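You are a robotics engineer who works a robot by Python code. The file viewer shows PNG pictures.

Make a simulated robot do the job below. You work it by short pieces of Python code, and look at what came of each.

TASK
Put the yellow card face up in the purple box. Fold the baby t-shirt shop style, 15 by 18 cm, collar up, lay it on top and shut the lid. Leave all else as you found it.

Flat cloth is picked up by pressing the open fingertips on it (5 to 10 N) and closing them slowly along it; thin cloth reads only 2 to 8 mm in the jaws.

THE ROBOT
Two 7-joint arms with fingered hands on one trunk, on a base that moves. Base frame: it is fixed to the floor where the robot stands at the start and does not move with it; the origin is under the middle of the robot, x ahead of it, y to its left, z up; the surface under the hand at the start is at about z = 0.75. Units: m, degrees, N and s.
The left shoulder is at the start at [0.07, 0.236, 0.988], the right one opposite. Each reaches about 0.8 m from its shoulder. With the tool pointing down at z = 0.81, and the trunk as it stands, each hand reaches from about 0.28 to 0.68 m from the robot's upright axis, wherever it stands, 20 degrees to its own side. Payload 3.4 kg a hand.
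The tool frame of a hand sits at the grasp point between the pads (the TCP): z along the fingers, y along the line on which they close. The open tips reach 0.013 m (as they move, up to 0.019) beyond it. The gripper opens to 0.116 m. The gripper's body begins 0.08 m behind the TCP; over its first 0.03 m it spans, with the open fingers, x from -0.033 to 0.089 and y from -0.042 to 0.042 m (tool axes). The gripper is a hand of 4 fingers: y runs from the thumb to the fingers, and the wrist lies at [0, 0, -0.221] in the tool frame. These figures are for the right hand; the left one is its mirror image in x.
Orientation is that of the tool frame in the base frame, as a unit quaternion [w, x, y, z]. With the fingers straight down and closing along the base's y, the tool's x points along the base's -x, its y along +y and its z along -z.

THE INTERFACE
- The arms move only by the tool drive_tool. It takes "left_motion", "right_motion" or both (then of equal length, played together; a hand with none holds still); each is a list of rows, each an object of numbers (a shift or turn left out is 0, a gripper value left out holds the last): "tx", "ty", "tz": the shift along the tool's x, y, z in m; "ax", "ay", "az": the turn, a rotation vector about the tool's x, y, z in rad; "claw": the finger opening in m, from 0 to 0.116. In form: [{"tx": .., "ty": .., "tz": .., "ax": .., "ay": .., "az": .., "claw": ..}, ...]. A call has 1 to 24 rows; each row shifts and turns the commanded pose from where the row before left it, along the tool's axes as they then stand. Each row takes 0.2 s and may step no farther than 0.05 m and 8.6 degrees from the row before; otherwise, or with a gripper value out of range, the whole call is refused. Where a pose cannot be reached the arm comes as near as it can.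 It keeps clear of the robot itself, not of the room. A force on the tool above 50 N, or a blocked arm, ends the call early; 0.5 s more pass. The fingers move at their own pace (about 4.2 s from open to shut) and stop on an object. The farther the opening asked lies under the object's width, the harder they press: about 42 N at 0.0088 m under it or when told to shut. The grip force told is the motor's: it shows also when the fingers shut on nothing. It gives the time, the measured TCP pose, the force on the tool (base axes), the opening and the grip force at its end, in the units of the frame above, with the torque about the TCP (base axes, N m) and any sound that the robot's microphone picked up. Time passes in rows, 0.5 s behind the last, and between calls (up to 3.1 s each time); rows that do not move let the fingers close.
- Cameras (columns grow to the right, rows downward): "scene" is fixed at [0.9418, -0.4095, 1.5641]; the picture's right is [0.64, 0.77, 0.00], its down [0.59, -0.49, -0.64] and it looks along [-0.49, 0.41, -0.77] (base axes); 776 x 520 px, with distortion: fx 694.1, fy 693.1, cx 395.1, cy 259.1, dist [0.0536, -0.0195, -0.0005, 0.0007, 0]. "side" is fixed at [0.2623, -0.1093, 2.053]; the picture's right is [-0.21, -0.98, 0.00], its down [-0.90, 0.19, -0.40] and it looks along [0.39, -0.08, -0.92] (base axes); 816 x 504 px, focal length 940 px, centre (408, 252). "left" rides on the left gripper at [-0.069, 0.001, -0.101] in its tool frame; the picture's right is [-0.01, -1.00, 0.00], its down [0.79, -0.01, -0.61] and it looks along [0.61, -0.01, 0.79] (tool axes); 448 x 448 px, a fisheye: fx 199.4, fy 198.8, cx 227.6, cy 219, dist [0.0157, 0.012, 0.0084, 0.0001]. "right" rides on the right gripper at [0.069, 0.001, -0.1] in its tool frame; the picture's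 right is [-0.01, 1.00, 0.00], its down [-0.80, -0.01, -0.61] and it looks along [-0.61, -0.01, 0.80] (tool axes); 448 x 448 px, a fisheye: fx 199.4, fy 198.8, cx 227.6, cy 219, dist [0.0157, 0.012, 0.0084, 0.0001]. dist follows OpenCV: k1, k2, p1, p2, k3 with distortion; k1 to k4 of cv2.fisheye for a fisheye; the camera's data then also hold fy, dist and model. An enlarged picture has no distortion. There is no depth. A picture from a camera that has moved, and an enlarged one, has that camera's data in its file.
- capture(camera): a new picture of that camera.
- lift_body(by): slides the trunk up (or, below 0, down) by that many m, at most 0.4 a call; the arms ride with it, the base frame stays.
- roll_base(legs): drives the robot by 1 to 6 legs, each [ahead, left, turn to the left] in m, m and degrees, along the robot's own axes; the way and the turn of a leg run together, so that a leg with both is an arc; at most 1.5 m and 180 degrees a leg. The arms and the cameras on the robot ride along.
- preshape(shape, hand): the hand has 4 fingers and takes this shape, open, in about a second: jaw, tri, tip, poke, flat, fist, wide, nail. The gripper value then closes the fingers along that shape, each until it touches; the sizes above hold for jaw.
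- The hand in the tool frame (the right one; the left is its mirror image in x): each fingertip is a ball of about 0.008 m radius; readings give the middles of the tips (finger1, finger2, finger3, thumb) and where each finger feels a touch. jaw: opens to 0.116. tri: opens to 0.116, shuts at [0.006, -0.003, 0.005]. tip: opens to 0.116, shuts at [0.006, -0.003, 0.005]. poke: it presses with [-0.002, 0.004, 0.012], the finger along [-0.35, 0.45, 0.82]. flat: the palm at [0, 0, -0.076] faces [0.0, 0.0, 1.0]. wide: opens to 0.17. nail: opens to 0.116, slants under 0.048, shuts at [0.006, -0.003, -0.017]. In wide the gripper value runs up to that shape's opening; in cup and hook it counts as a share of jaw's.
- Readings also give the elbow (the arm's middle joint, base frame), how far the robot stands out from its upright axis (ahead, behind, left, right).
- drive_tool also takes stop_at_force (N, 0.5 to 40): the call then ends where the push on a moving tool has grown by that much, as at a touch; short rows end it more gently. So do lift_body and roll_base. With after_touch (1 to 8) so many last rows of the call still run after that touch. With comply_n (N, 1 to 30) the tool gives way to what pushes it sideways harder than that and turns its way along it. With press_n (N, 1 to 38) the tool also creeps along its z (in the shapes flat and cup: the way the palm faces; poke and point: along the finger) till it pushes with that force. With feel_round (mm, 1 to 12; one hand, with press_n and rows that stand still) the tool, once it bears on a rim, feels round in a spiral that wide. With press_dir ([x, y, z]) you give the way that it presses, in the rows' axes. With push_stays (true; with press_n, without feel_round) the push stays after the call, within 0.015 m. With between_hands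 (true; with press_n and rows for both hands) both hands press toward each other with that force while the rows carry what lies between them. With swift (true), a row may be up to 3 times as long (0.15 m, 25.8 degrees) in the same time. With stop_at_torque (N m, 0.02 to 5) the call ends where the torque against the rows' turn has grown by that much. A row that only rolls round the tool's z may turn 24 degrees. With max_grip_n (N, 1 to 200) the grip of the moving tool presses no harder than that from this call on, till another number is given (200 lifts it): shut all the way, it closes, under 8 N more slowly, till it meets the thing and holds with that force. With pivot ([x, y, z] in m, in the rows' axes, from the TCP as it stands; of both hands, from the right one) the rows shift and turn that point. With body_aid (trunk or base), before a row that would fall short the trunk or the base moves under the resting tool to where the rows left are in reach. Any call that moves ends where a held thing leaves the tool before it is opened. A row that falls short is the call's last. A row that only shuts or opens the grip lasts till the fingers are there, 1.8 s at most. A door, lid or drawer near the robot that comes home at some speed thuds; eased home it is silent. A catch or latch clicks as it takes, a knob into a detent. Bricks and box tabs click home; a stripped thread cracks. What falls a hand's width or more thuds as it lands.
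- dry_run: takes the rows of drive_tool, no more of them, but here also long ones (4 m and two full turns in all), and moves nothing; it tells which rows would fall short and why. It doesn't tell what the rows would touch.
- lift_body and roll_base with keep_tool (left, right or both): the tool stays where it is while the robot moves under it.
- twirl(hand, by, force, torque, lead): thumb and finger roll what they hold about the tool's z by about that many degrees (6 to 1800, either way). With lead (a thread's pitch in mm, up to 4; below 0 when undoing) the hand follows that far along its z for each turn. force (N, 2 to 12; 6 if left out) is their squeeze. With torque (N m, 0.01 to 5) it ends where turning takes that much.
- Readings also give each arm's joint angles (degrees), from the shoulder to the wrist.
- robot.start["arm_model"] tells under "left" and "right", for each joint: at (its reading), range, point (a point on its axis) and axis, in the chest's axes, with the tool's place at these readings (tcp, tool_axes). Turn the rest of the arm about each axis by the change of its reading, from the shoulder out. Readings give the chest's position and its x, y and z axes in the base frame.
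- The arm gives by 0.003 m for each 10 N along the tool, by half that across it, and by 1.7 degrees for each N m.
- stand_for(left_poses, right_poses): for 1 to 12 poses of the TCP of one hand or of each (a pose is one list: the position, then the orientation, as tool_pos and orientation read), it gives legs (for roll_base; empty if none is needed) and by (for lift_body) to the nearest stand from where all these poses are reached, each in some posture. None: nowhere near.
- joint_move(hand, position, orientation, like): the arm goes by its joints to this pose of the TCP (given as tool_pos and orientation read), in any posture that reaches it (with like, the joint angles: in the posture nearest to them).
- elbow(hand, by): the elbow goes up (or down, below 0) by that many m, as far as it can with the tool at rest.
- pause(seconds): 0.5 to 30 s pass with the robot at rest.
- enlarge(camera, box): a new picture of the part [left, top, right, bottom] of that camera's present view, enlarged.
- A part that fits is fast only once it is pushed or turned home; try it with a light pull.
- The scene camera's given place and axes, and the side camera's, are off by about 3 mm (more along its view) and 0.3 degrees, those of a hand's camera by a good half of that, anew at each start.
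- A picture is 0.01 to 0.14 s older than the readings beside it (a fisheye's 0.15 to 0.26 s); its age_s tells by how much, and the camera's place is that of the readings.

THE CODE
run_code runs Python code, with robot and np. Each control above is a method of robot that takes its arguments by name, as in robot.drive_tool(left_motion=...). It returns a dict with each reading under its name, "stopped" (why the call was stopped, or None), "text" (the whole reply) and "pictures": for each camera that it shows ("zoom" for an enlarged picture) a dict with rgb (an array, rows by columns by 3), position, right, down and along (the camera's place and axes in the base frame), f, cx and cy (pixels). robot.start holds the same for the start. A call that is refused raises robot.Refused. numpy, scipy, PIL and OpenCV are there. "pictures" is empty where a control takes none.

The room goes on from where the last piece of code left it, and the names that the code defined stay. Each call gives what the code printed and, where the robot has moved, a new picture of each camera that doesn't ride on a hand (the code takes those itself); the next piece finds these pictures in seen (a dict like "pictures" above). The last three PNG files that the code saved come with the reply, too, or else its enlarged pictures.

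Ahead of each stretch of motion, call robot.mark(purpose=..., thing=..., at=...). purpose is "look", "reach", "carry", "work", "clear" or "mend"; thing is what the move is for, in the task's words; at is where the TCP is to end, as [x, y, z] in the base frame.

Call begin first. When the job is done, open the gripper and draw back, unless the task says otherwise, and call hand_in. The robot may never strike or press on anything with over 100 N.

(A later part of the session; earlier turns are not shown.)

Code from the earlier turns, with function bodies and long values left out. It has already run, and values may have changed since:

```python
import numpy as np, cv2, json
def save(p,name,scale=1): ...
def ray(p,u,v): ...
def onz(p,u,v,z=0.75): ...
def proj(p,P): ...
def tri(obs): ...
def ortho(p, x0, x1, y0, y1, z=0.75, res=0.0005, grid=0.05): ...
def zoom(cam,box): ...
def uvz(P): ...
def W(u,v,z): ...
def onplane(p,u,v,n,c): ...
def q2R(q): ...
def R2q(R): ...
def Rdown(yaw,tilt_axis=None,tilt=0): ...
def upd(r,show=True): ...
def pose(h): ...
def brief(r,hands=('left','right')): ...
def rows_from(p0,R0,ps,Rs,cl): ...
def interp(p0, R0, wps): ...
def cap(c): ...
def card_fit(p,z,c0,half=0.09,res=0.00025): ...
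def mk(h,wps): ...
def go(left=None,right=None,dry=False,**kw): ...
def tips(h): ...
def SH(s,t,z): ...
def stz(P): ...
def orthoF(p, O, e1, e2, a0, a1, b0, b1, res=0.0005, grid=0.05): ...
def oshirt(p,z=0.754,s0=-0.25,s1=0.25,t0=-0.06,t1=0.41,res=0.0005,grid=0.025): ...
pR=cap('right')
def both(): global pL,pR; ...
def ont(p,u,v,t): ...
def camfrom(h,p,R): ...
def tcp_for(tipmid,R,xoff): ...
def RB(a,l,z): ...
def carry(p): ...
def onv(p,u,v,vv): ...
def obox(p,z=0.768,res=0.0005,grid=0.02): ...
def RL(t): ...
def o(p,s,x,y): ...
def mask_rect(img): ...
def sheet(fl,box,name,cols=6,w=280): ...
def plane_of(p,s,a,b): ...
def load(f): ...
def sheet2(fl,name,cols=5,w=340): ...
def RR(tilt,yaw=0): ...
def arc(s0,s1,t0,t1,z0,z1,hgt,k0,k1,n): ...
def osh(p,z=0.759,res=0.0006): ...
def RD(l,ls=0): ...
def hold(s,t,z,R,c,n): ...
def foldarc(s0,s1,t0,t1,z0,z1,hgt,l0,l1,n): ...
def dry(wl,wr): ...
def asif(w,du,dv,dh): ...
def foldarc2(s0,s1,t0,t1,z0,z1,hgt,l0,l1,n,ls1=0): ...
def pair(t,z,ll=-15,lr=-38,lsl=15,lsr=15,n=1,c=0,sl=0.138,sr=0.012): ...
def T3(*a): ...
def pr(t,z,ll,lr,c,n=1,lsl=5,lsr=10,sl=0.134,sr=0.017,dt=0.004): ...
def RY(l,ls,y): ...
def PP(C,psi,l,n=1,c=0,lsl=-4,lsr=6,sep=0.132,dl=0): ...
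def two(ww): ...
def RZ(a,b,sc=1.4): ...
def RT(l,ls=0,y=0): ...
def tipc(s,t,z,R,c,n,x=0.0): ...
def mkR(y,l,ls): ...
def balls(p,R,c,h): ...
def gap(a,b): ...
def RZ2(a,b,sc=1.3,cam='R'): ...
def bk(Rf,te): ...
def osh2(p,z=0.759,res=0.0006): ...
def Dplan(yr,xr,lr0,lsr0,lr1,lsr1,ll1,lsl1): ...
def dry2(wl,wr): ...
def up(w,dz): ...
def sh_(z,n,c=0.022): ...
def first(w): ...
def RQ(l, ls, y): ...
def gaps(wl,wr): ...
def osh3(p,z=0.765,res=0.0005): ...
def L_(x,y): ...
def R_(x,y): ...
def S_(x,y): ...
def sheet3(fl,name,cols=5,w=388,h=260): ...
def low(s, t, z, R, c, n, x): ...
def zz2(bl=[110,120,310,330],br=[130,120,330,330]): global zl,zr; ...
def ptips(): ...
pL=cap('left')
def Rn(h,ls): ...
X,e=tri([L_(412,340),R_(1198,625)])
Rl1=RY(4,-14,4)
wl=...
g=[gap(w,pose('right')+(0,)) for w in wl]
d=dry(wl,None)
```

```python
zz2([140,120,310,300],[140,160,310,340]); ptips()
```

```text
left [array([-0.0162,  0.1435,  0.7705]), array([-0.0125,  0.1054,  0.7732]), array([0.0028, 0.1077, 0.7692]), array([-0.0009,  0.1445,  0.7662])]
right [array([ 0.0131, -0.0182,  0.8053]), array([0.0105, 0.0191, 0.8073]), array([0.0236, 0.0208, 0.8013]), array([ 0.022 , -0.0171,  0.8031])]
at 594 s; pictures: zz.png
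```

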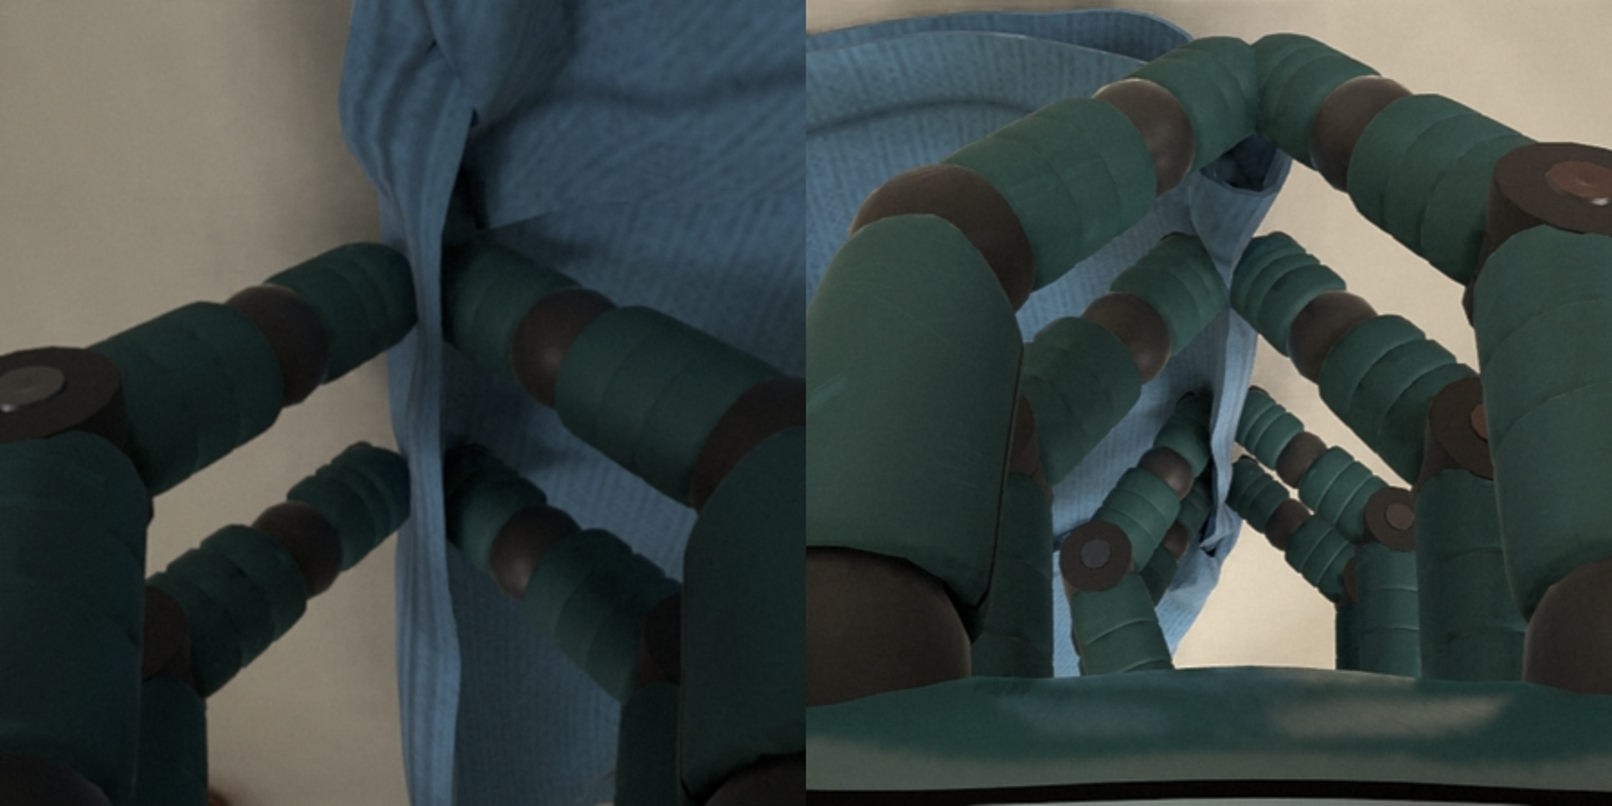

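```python
CMD={}
wr=[tipc(0.019,0.000,0.806,RY(-3,-24,7),0,3,0),tipc(0.042,0.001,0.800,RY(-3,-27,6),0,2,0),tipc(0.064,0.002,0.777,RY(-3,-31,5),0,3,0)]
wl=[tipc(0.016,0.127,0.804,RY(4,-21,3),0,3,0),tipc(0.046,0.128,0.799,RY(4,-25,1),0,2,0),tipc(0.068,0.129,0.778,RY(4,-28,-1),0,3,0)]
g=gaps(wl,wr); d=dry2(wl,wr); print(g,d)
if min(g)>0.010 and 'every row' in d:
    robot.mark(purpose='mend',thing='baby t-shirt: fold the near side in further',at=list(map(float,wr[-1][0])))
    r=go(left=wl,right=wr)
    z=zoom('scene',[490,20,740,200]); save(z['rgb'],'z.png',1.0)
```

```text
8 8 [0.02, 0.018, 0.016, 0.016, 0.015, 0.015, 0.014, 0.014] every row is in reach
t 596.5 stopped None | clock: 596.5
  left p [0.419, 0.5093, 0.7824] uvz [0.5121 0.4155 0.7824] F [-1.8, 0.0, -0.6] w 0.0068 g 17.9 q [71.8, 1.4, -90.4, 44.3, -79.9, 93.9, 44.5] elb [0.3501 0.5921 1.056 ]
  right p [0.4663, 0.3925, 0.7811] uvz [0.5352 0.2917 0.7811] F [-1.0, 1.6, 1.5] w 0.0 g 18.0 q [70.7, 14.0, -88.6, 51.8, -84.1, 100.7, 32.2] elb [0.4316 0.1102 1.053 ]
   left joints allow a turn about the tool's z of: [210.0, -130.0]
   right joints allow a turn about the tool's z of: [140.0, -200.0]
at 596 s; pictures: scene, side, z.png
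```

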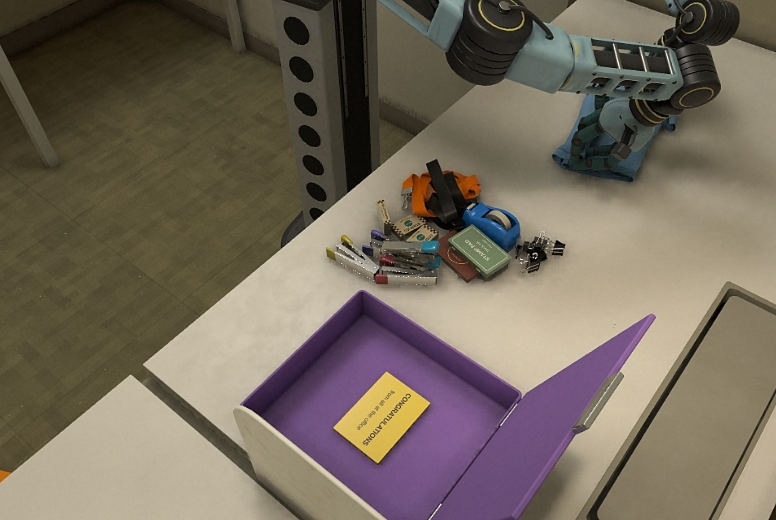

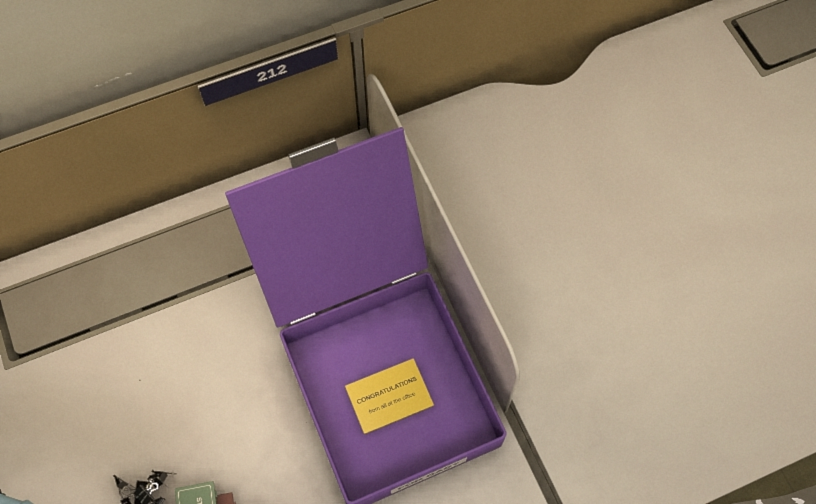

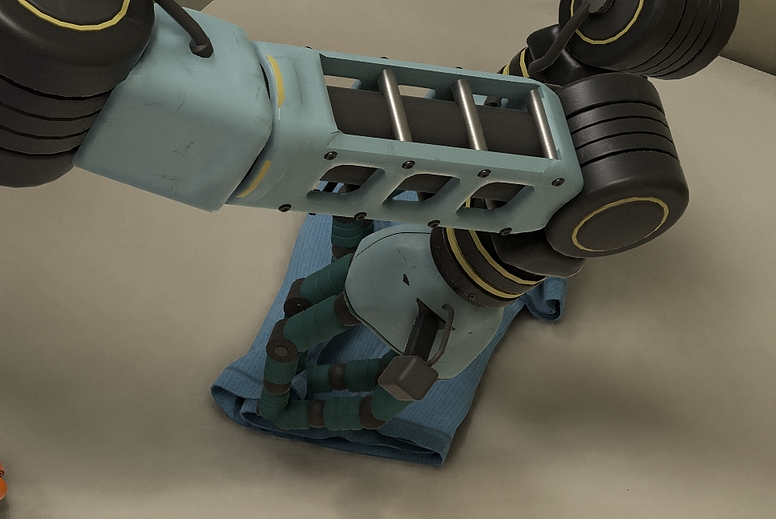

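```python
both(); ptips()
save(np.vstack([np.hstack([osh(pL,0.759),osh(pR,0.759)]),np.hstack([osh(z,0.759),osh(z,0.759)*0])]),'o.png',1.1)
```

```text
left [array([0.0625, 0.1475, 0.782 ]), array([0.0635, 0.1092, 0.7841]), array([0.0775, 0.1101, 0.7766]), array([0.0763, 0.1472, 0.7742])]
right [array([ 0.0582, -0.0166,  0.7785]), array([0.0571, 0.0208, 0.7804]), array([0.0692, 0.022 , 0.7726]), array([ 0.0667, -0.0158,  0.7751])]
at 598 s; pictures: lr.png, o.png
```

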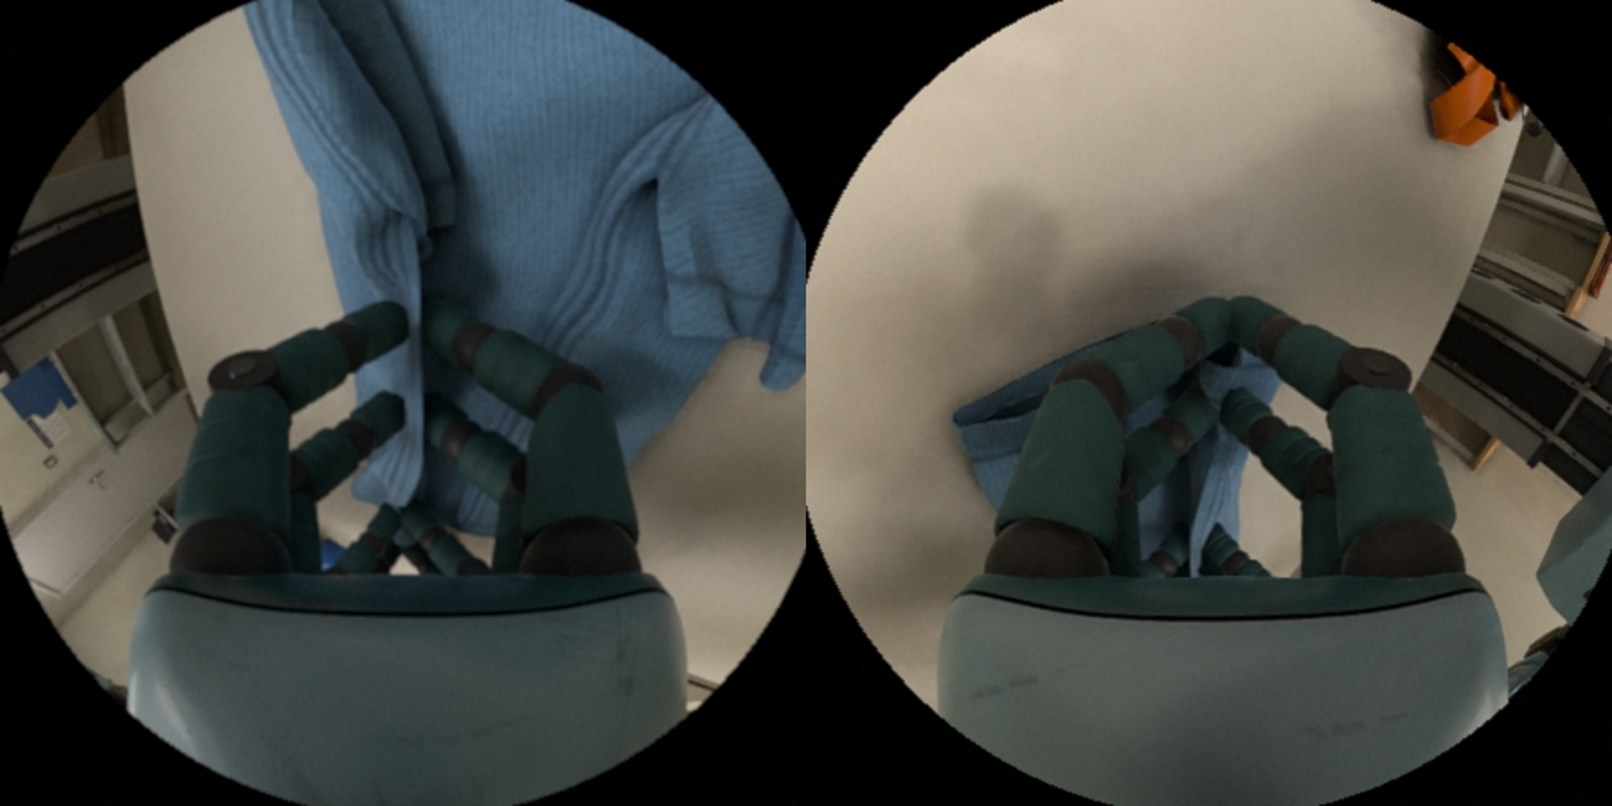

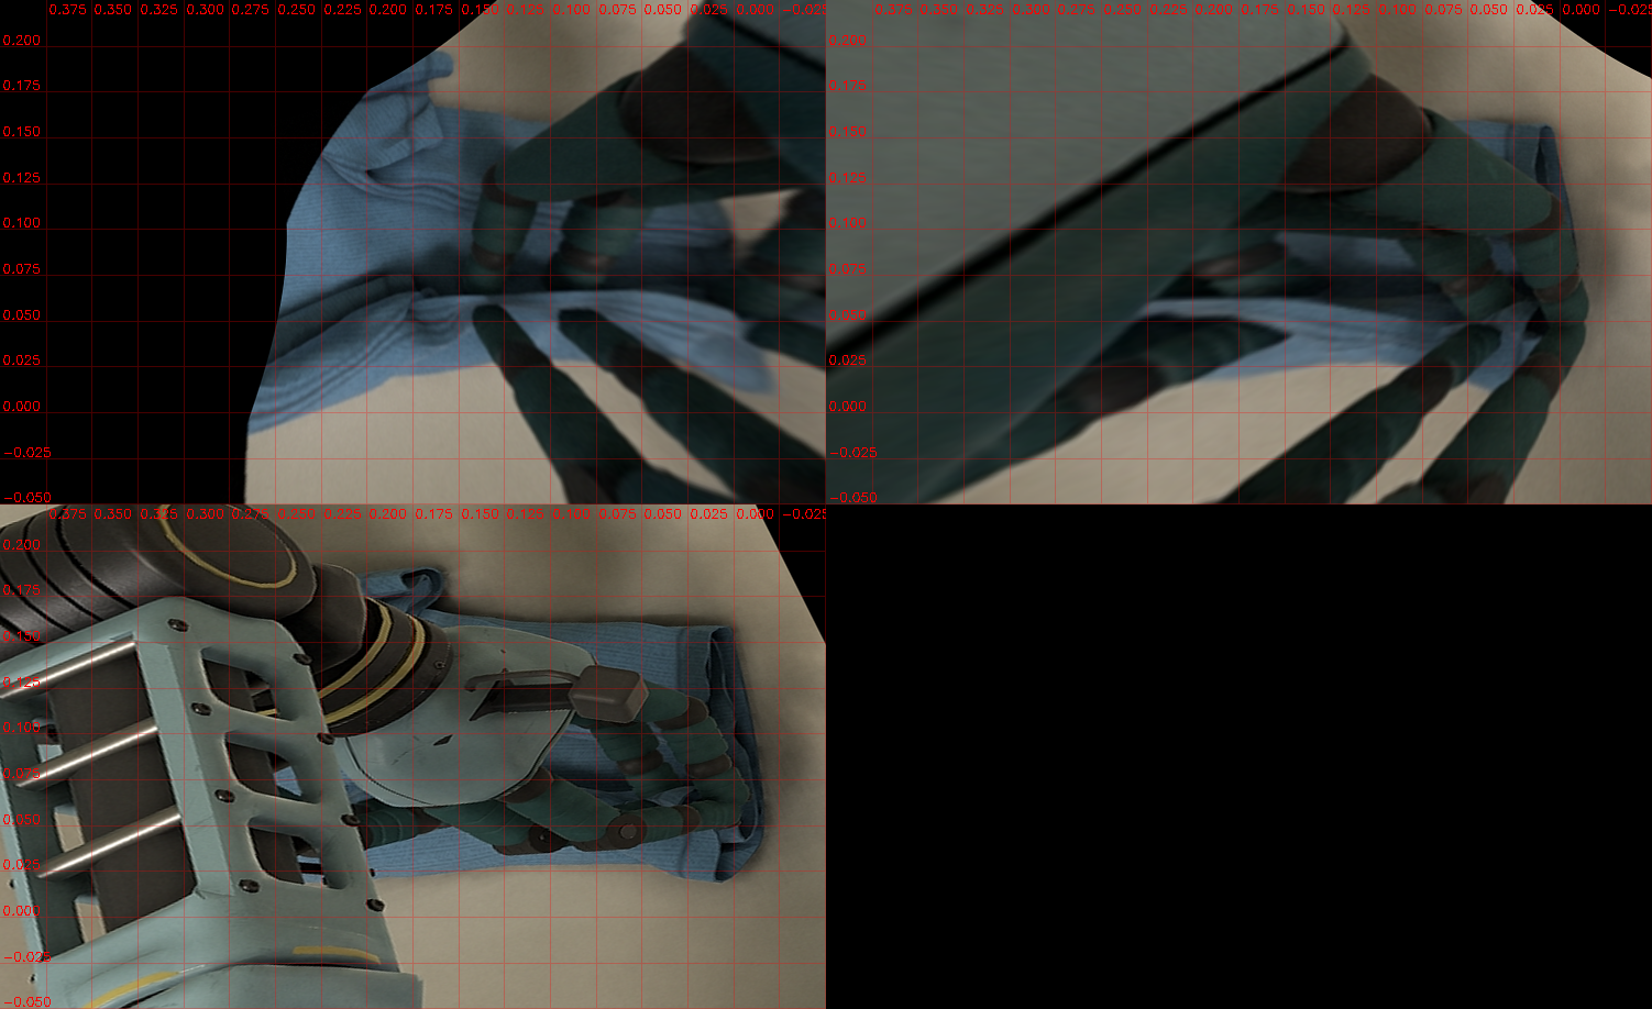

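```python
wr=[tipc(0.071,0.002,0.775,RY(-3,-20,5),0.014,2,0),tipc(0.077,0.002,0.774,RY(-3,-12,5),0.028,2,0),tipc(0.077,0.002,0.774,RY(-3,-12,5),0.028,3,0),tipc(0.079,0.001,0.80,RY(-3,-12,5),0.028,2,0)]
wl=[tipc(0.075,0.129,0.777,RY(4,-19,-1),0.018,2,0),tipc(0.080,0.129,0.776,RY(4,-12,-1),0.030,2,0),tipc(0.080,0.129,0.776,RY(4,-12,-1),0.030,3,0),tipc(0.083,0.130,0.803,RY(4,-12,-1),0.030,2,0)]
g=gaps(wl,wr); d=dry2(wl,wr); print(g,d)
if min(g)>0.010 and 'every row' in d:
    robot.mark(purpose='clear',thing='baby t-shirt: near flap',at=list(map(float,wr[-1][0])))
    r=go(left=wl,right=wr)
    z=zoom('scene',[490,20,740,200]); save(z['rgb'],'z.png',1.0)
```

```text
9 9 [0.015, 0.016, 0.017, 0.018, 0.018, 0.018, 0.018, 0.019, 0.02] every row is in reach
t 602.9 stopped None | clock: 602.9
  left p [0.4316, 0.5163, 0.8078] uvz [0.5259 0.4199 0.8078] F [-1.4, 0.6, -0.7] w 0.0306 g 0.0 q [76.7, 13.0, -92.0, 70.3, -88.3, 83.9, 58.2] elb [0.3452 0.6482 1.078 ]
  right p [0.4792, 0.3958, 0.8049] uvz [0.5485 0.2923 0.8049] F [-0.4, 1.1, 0.8] w 0.027 g 0.0 q [73.7, 28.6, -87.9, 80.4, -92.4, 88.4, 44.5] elb [0.43   0.0421 1.071 ]
   left joints allow a turn about the tool's z of: [230.0, -110.0]
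   right joints allow a turn about the tool's z of: [130.0, -210.0]
at 603 s; pictures: scene, side, z.png
```

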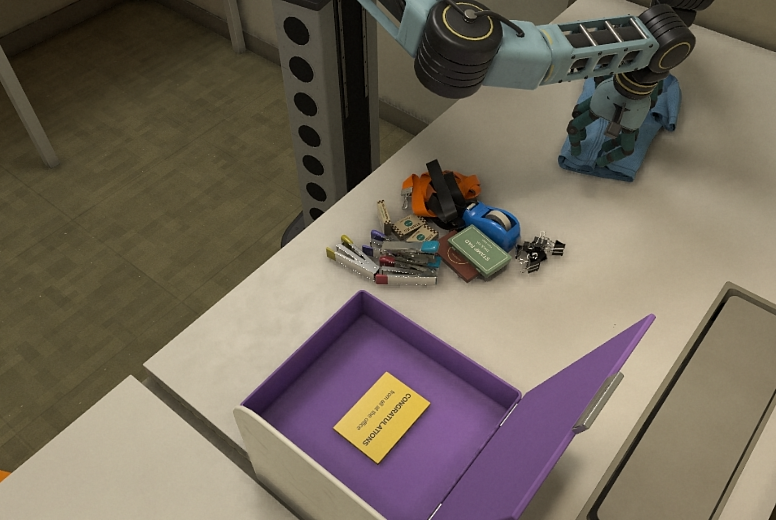

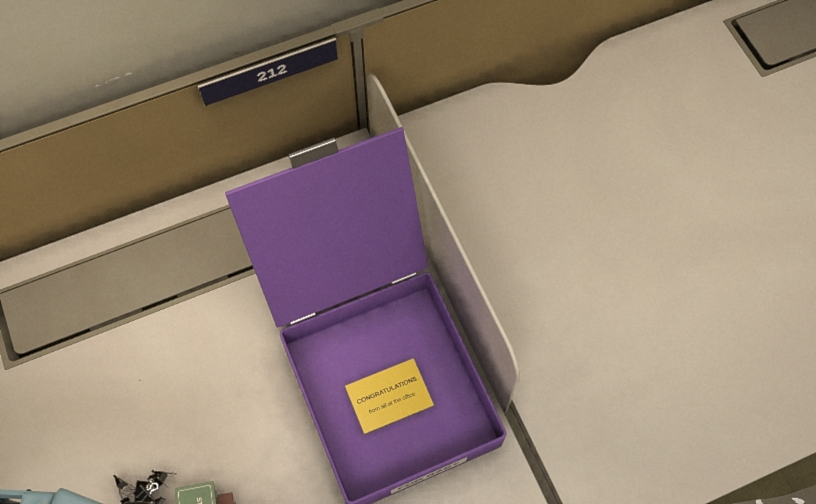

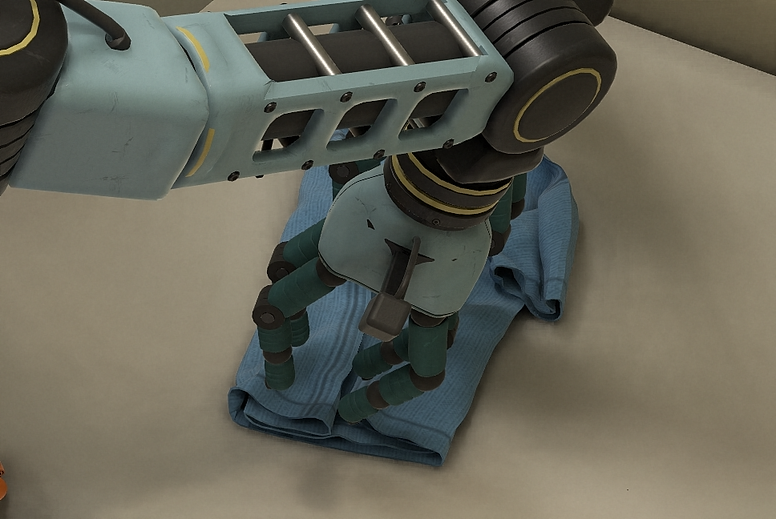

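```python
both(); ptips()
save(np.vstack([np.hstack([osh(pL,0.761),osh(pR,0.761)]),np.hstack([osh(z,0.761),osh(z,0.759)*0])]),'o.png',1.1)
```

```text
left [array([0.0612, 0.1497, 0.8058]), array([0.0605, 0.1114, 0.8098]), array([0.1062, 0.1108, 0.8004]), array([0.1059, 0.1478, 0.7982])]
right [array([ 0.0596, -0.0202,  0.8033]), array([0.0564, 0.0178, 0.8065]), array([0.0989, 0.0219, 0.7966]), array([ 0.1015, -0.0155,  0.794 ])]
at 603 s; pictures: lr.png, o.png
```

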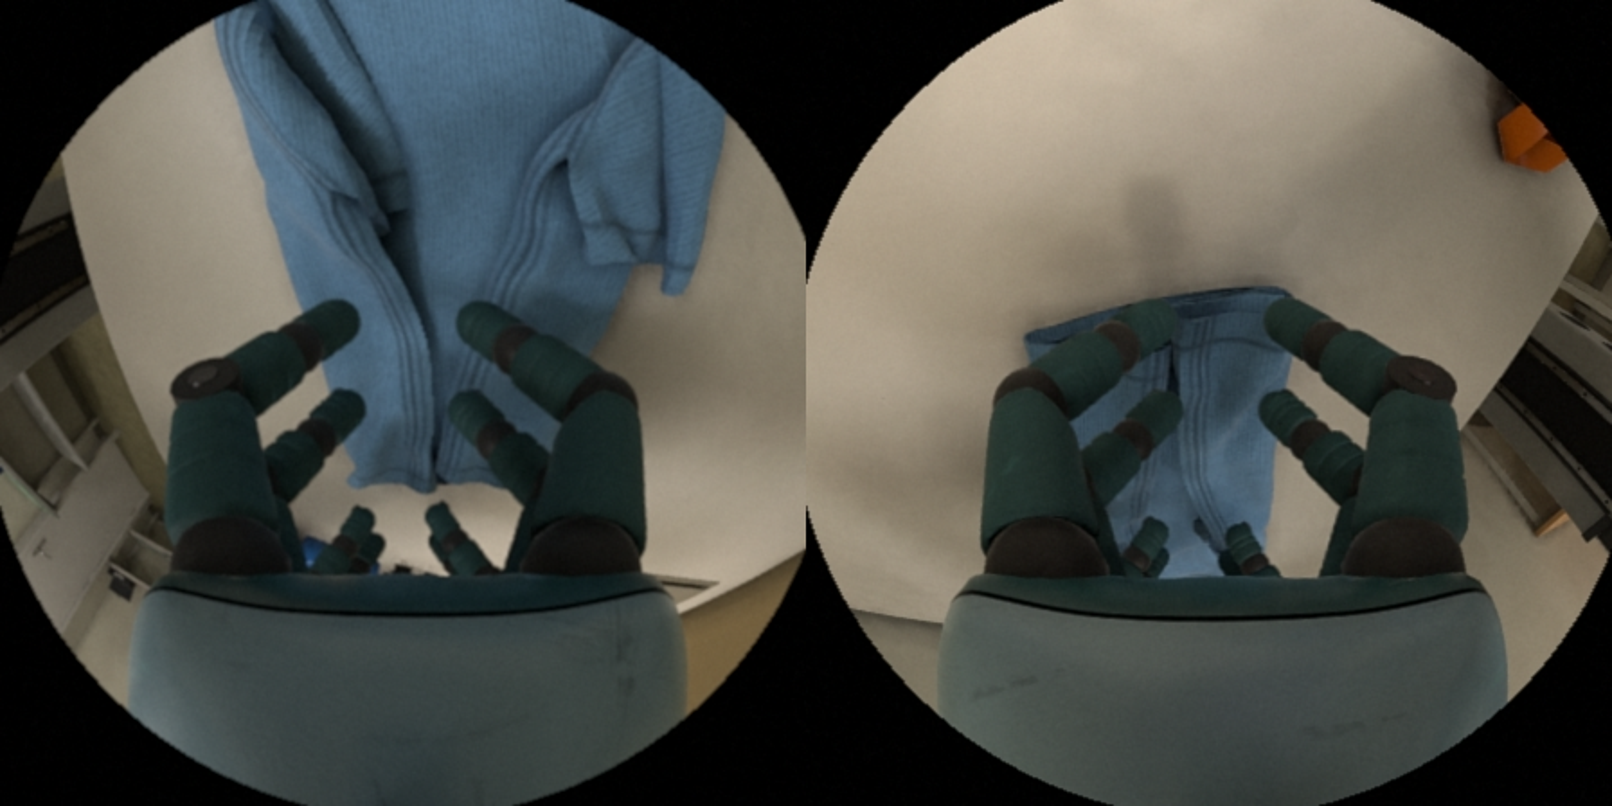

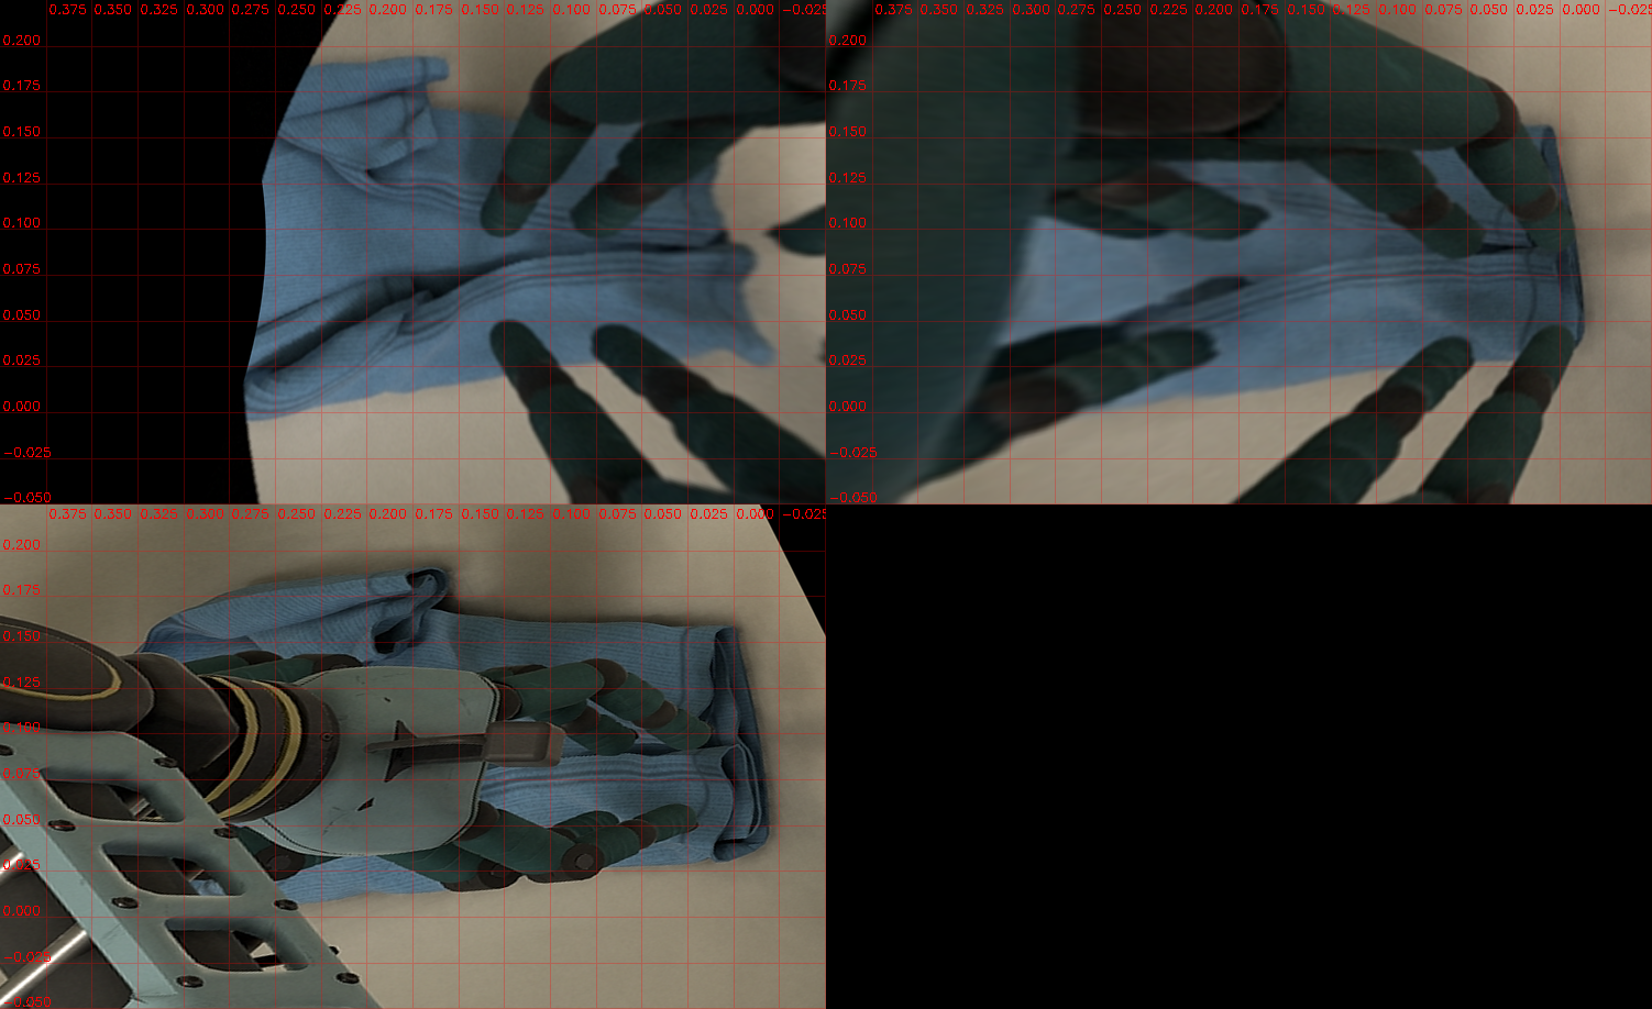

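```python
RlF=RY(3,2,0)
wl=[tipc(0.10,0.15,0.835,RY(4,-6,0),0.05,2,0),tipc(0.163,0.195,0.825,RlF,0.066,4,0)]
wr=[tipc(0.05,0.005,0.84,RY(-3,-6,0),0.03,2,0),tipc(-0.06,0.09,0.86,RT(-3,0,60),0.036,4,0)]
g=gaps(wl,wr); d=dry2(wl,wr); print(g,d)
if min(g)>0.010 and 'every row' in d:
    robot.mark(purpose='mend',thing='baby t-shirt: far sleeve',at=list(map(float,wl[-1][0])))
    r=go(left=wl,right=wr)
    z=zoom('scene',[520,30,730,190]); save(z['rgb'],'z.png',1.3)
```

```text
6 6 [0.035, 0.054, 0.074, 0.084, 0.098, 0.125] every row is in reach
t 604.7 stopped None | clock: 604.7
  left p [0.4772, 0.6082, 0.8298] uvz [0.5889 0.5009 0.8298] F [-0.5, -0.3, -0.6] w 0.0655 g 0.1 q [80.9, 21.9, -92.6, 73.0, -96.4, 78.4, 53.8] elb [0.3339 0.6882 1.099 ]
  right p [0.315, 0.4218, 0.8654] uvz [0.3928 0.3505 0.8654] F [-0.3, 1.2, -0.1] w 0.0346 g 0.0 q [74.7, 29.8, -86.9, 122.9, -103.8, 90.4, 120.5] elb [0.43  0.037 1.077]
   left joints allow a turn about the tool's z of: [220.0, -120.0]
   right joints allow a turn about the tool's z of: [50.0, -290.0]
at 605 s; pictures: scene, side, z.png
```

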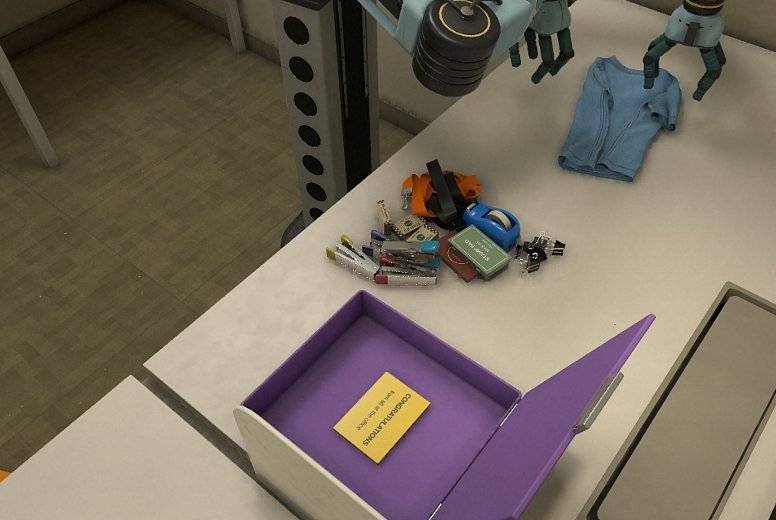

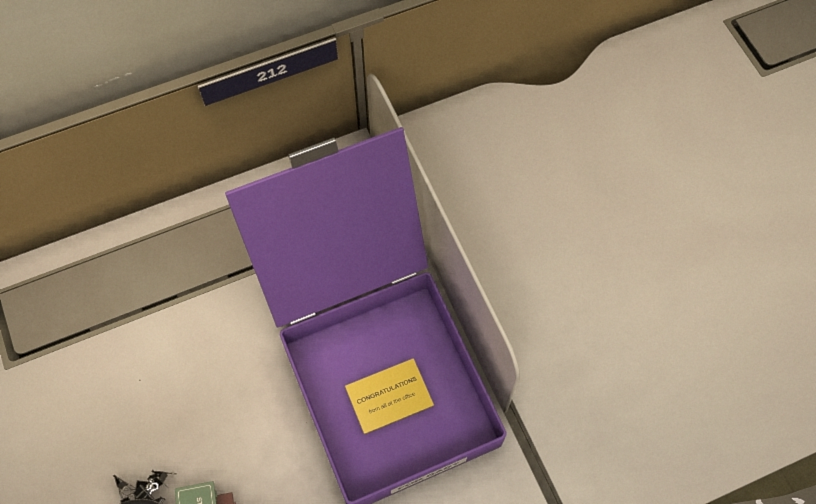

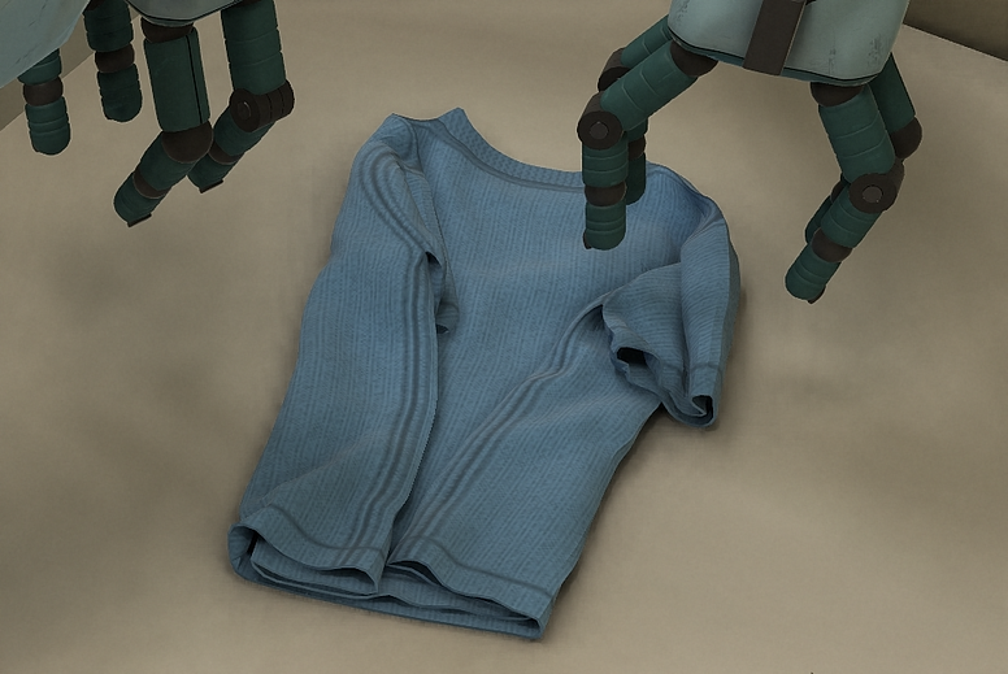

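```python
both(); ptips()
save(np.vstack([np.hstack([osh(pL,0.765),osh(pR,0.761)]),np.hstack([osh(z,0.761),osh(z,0.759)*0])]),'o.png',1.1)
```

```text
left [array([0.1236, 0.2154, 0.8227]), array([0.1235, 0.1771, 0.824 ]), array([0.2034, 0.1766, 0.8272]), array([0.2046, 0.2149, 0.8264])]
right [array([-0.0917,  0.0869,  0.8609]), array([-0.0731,  0.1195,  0.863 ]), array([-0.0278,  0.0938,  0.8602]), array([-0.047 ,  0.0604,  0.8592])]
at 605 s; pictures: lr.png, o.png
```

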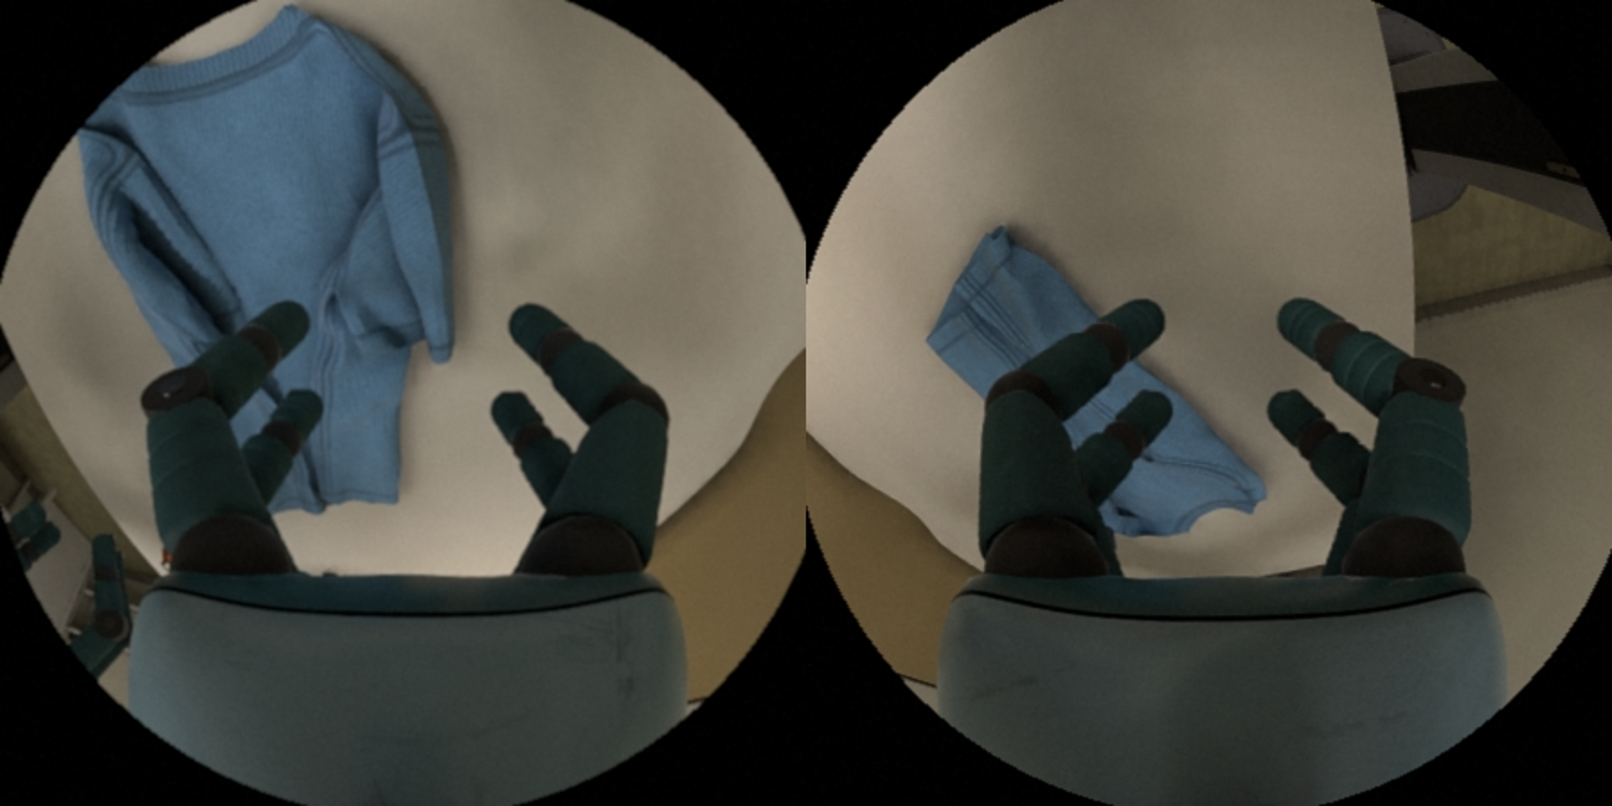

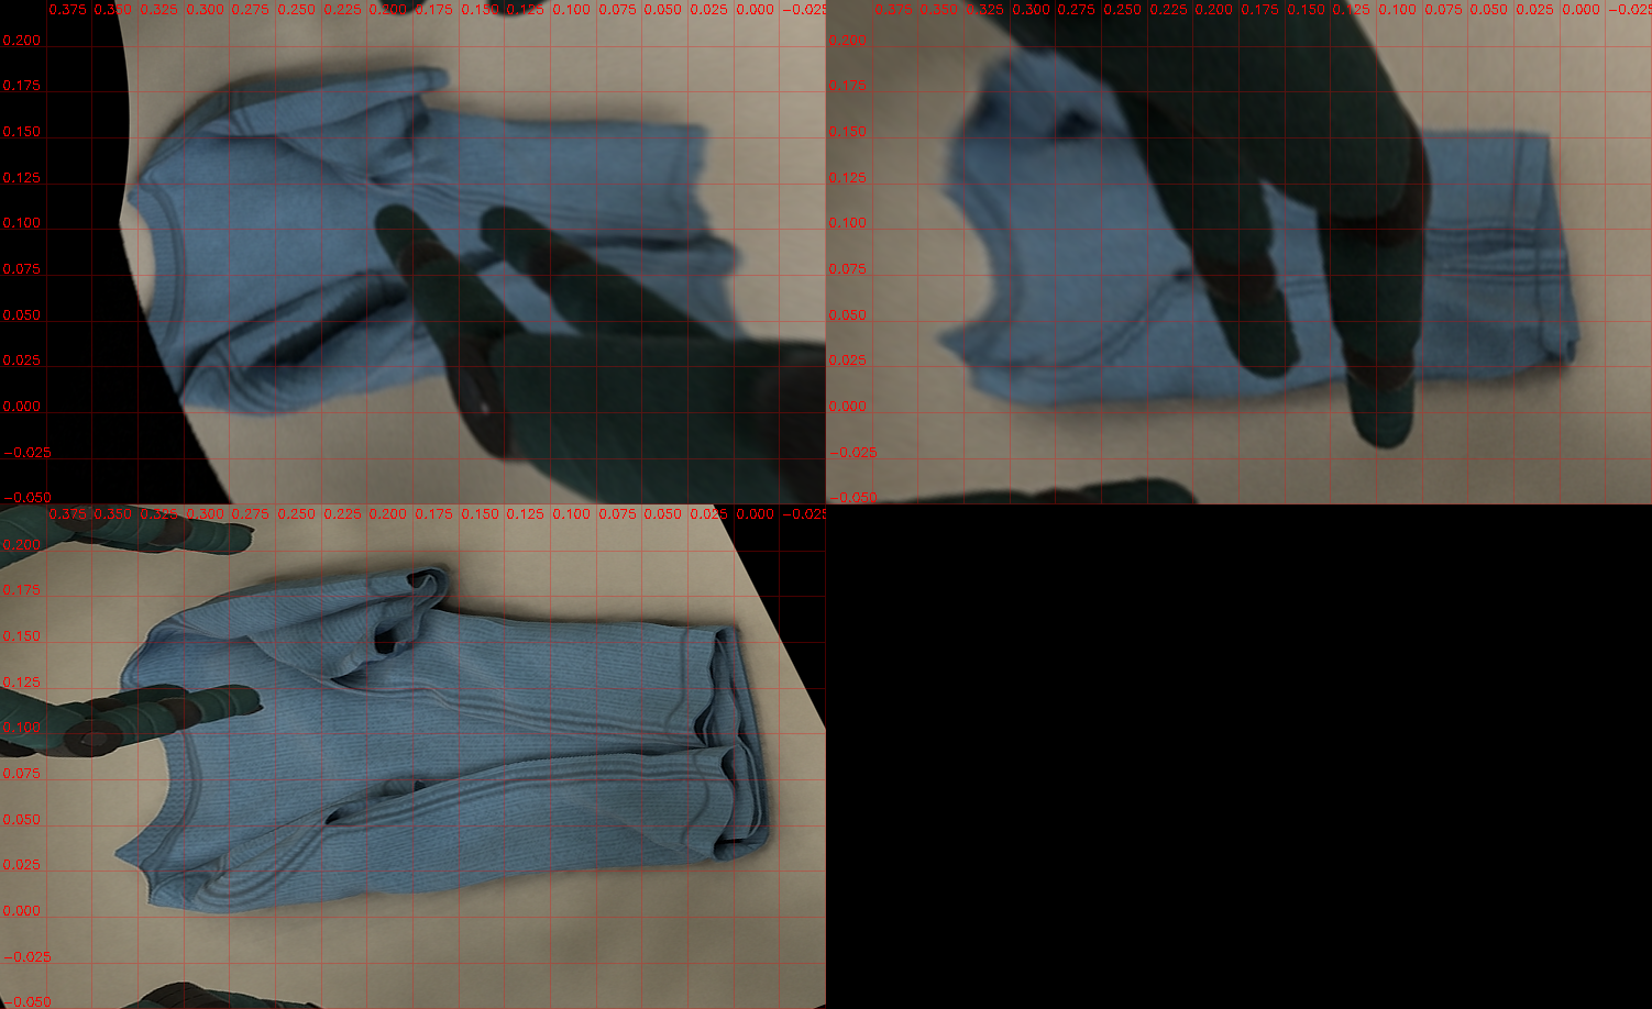

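```python
zl=zoom('left',[150,110,280,240]); z=zoom('scene',[630,80,700,145])
save(zl,'zl.png',2.0); save(z,'z.png',1.3)
```

```text
at 605 s; pictures: zl.png, z.png
```

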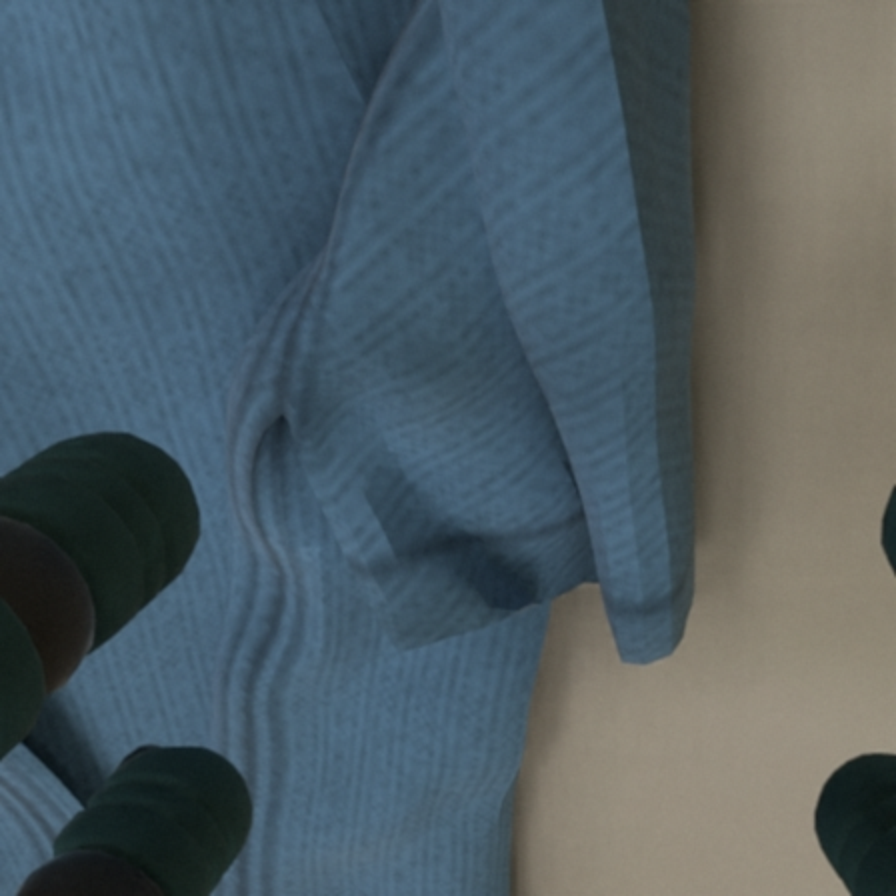

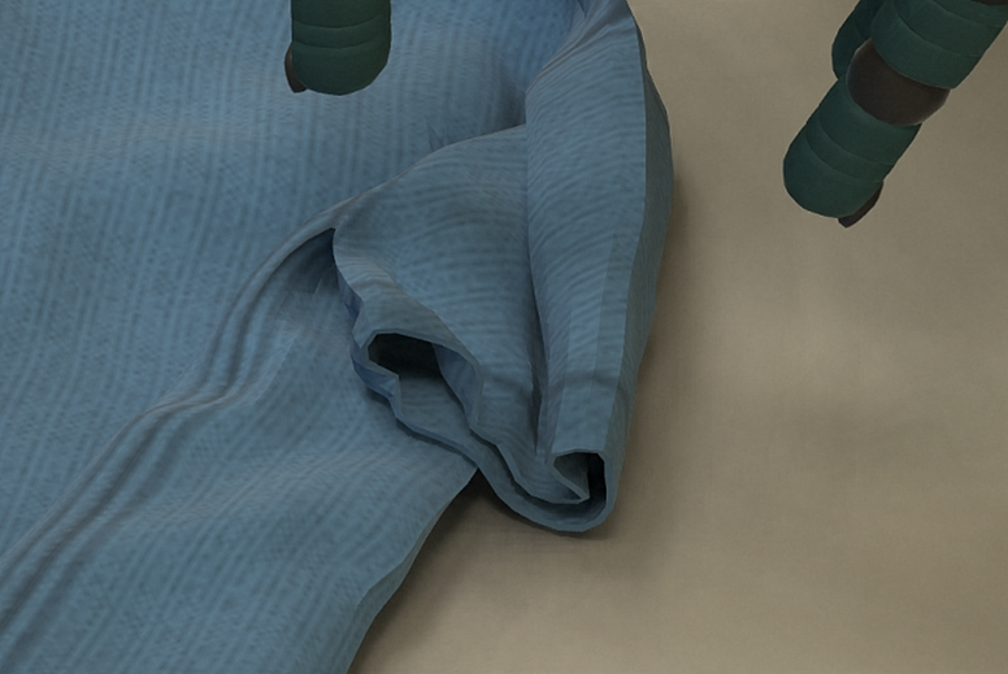

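```python
for k,a,b in (('underarm',(283,415),(333,230)),('cuff in',(405,648),(375,333)),('cuff out',(625,660),(555,455)),('cuff out2',(685,640),(603,453)),('edge',(550,603),(478,467)),('sh',(450,60),(528,122))):
    X,e=tri([(zl,a[0]/2,a[1]/2),(z,b[0]/1.3,b[1]/1.3)]); print(k,stz(X),e)
```

```text
underarm [0.1309 0.2018 0.7735] [0.0004, 0.0004]
cuff in [0.1449 0.168  0.7797] [0.0, 0.0]
cuff out [0.1793 0.1598 0.7718] [0.0004, 0.0004]
cuff out2 [0.1875 0.1638 0.7722] [0.0006, 0.0006]
edge [0.1679 0.1643 0.7619] [0.0006, 0.0006]
sh [0.1548 0.2439 0.7761] [0.0002, 0.0002]
at 605 s; pictures: none, as the robot has not moved
```

```python
RlF=RY(12,-6,0)
X=-0.019
wl=[tipc(0.161,0.178,0.79,RlF,0.064,3,X),tipc(0.161,0.177,0.768,RlF,0.064,2,X),tipc(0.166,0.177,0.767,RlF,0.04,3,X),tipc(0.169,0.177,0.7675,RlF,0.02,3,X),tipc(0.171,0.177,0.769,RlF,0.0,3,X),tipc(0.171,0.177,0.769,RlF,0.0,3,X)]
d=dry(wl,None); print(d)
if 'every row' in d:
    robot.mark(purpose='mend',thing='baby t-shirt: pinch the far cuff',at=list(map(float,wl[-1][0])))
    r=go(left=wl,max_grip_n=18)
    z=zoom('scene',[580,50,730,170]); save(z['rgb'],'z.png',1.2)
```

```text
every row is in reach
t 608.8 stopped None | clock: 608.8
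  left p [0.5001, 0.5781, 0.7773] uvz [0.6053 0.4668 0.7773] F [-0.8, 0.0, -0.9] w 0.0097 g 18.4 q [73.2, 11.1, -88.6, 50.0, -88.5, 74.5, 39.5] elb [0.3441 0.6382 1.063 ]
   left joints allow a turn about the tool's z of: [210.0, -130.0]
at 609 s; pictures: scene, side, z.png
```

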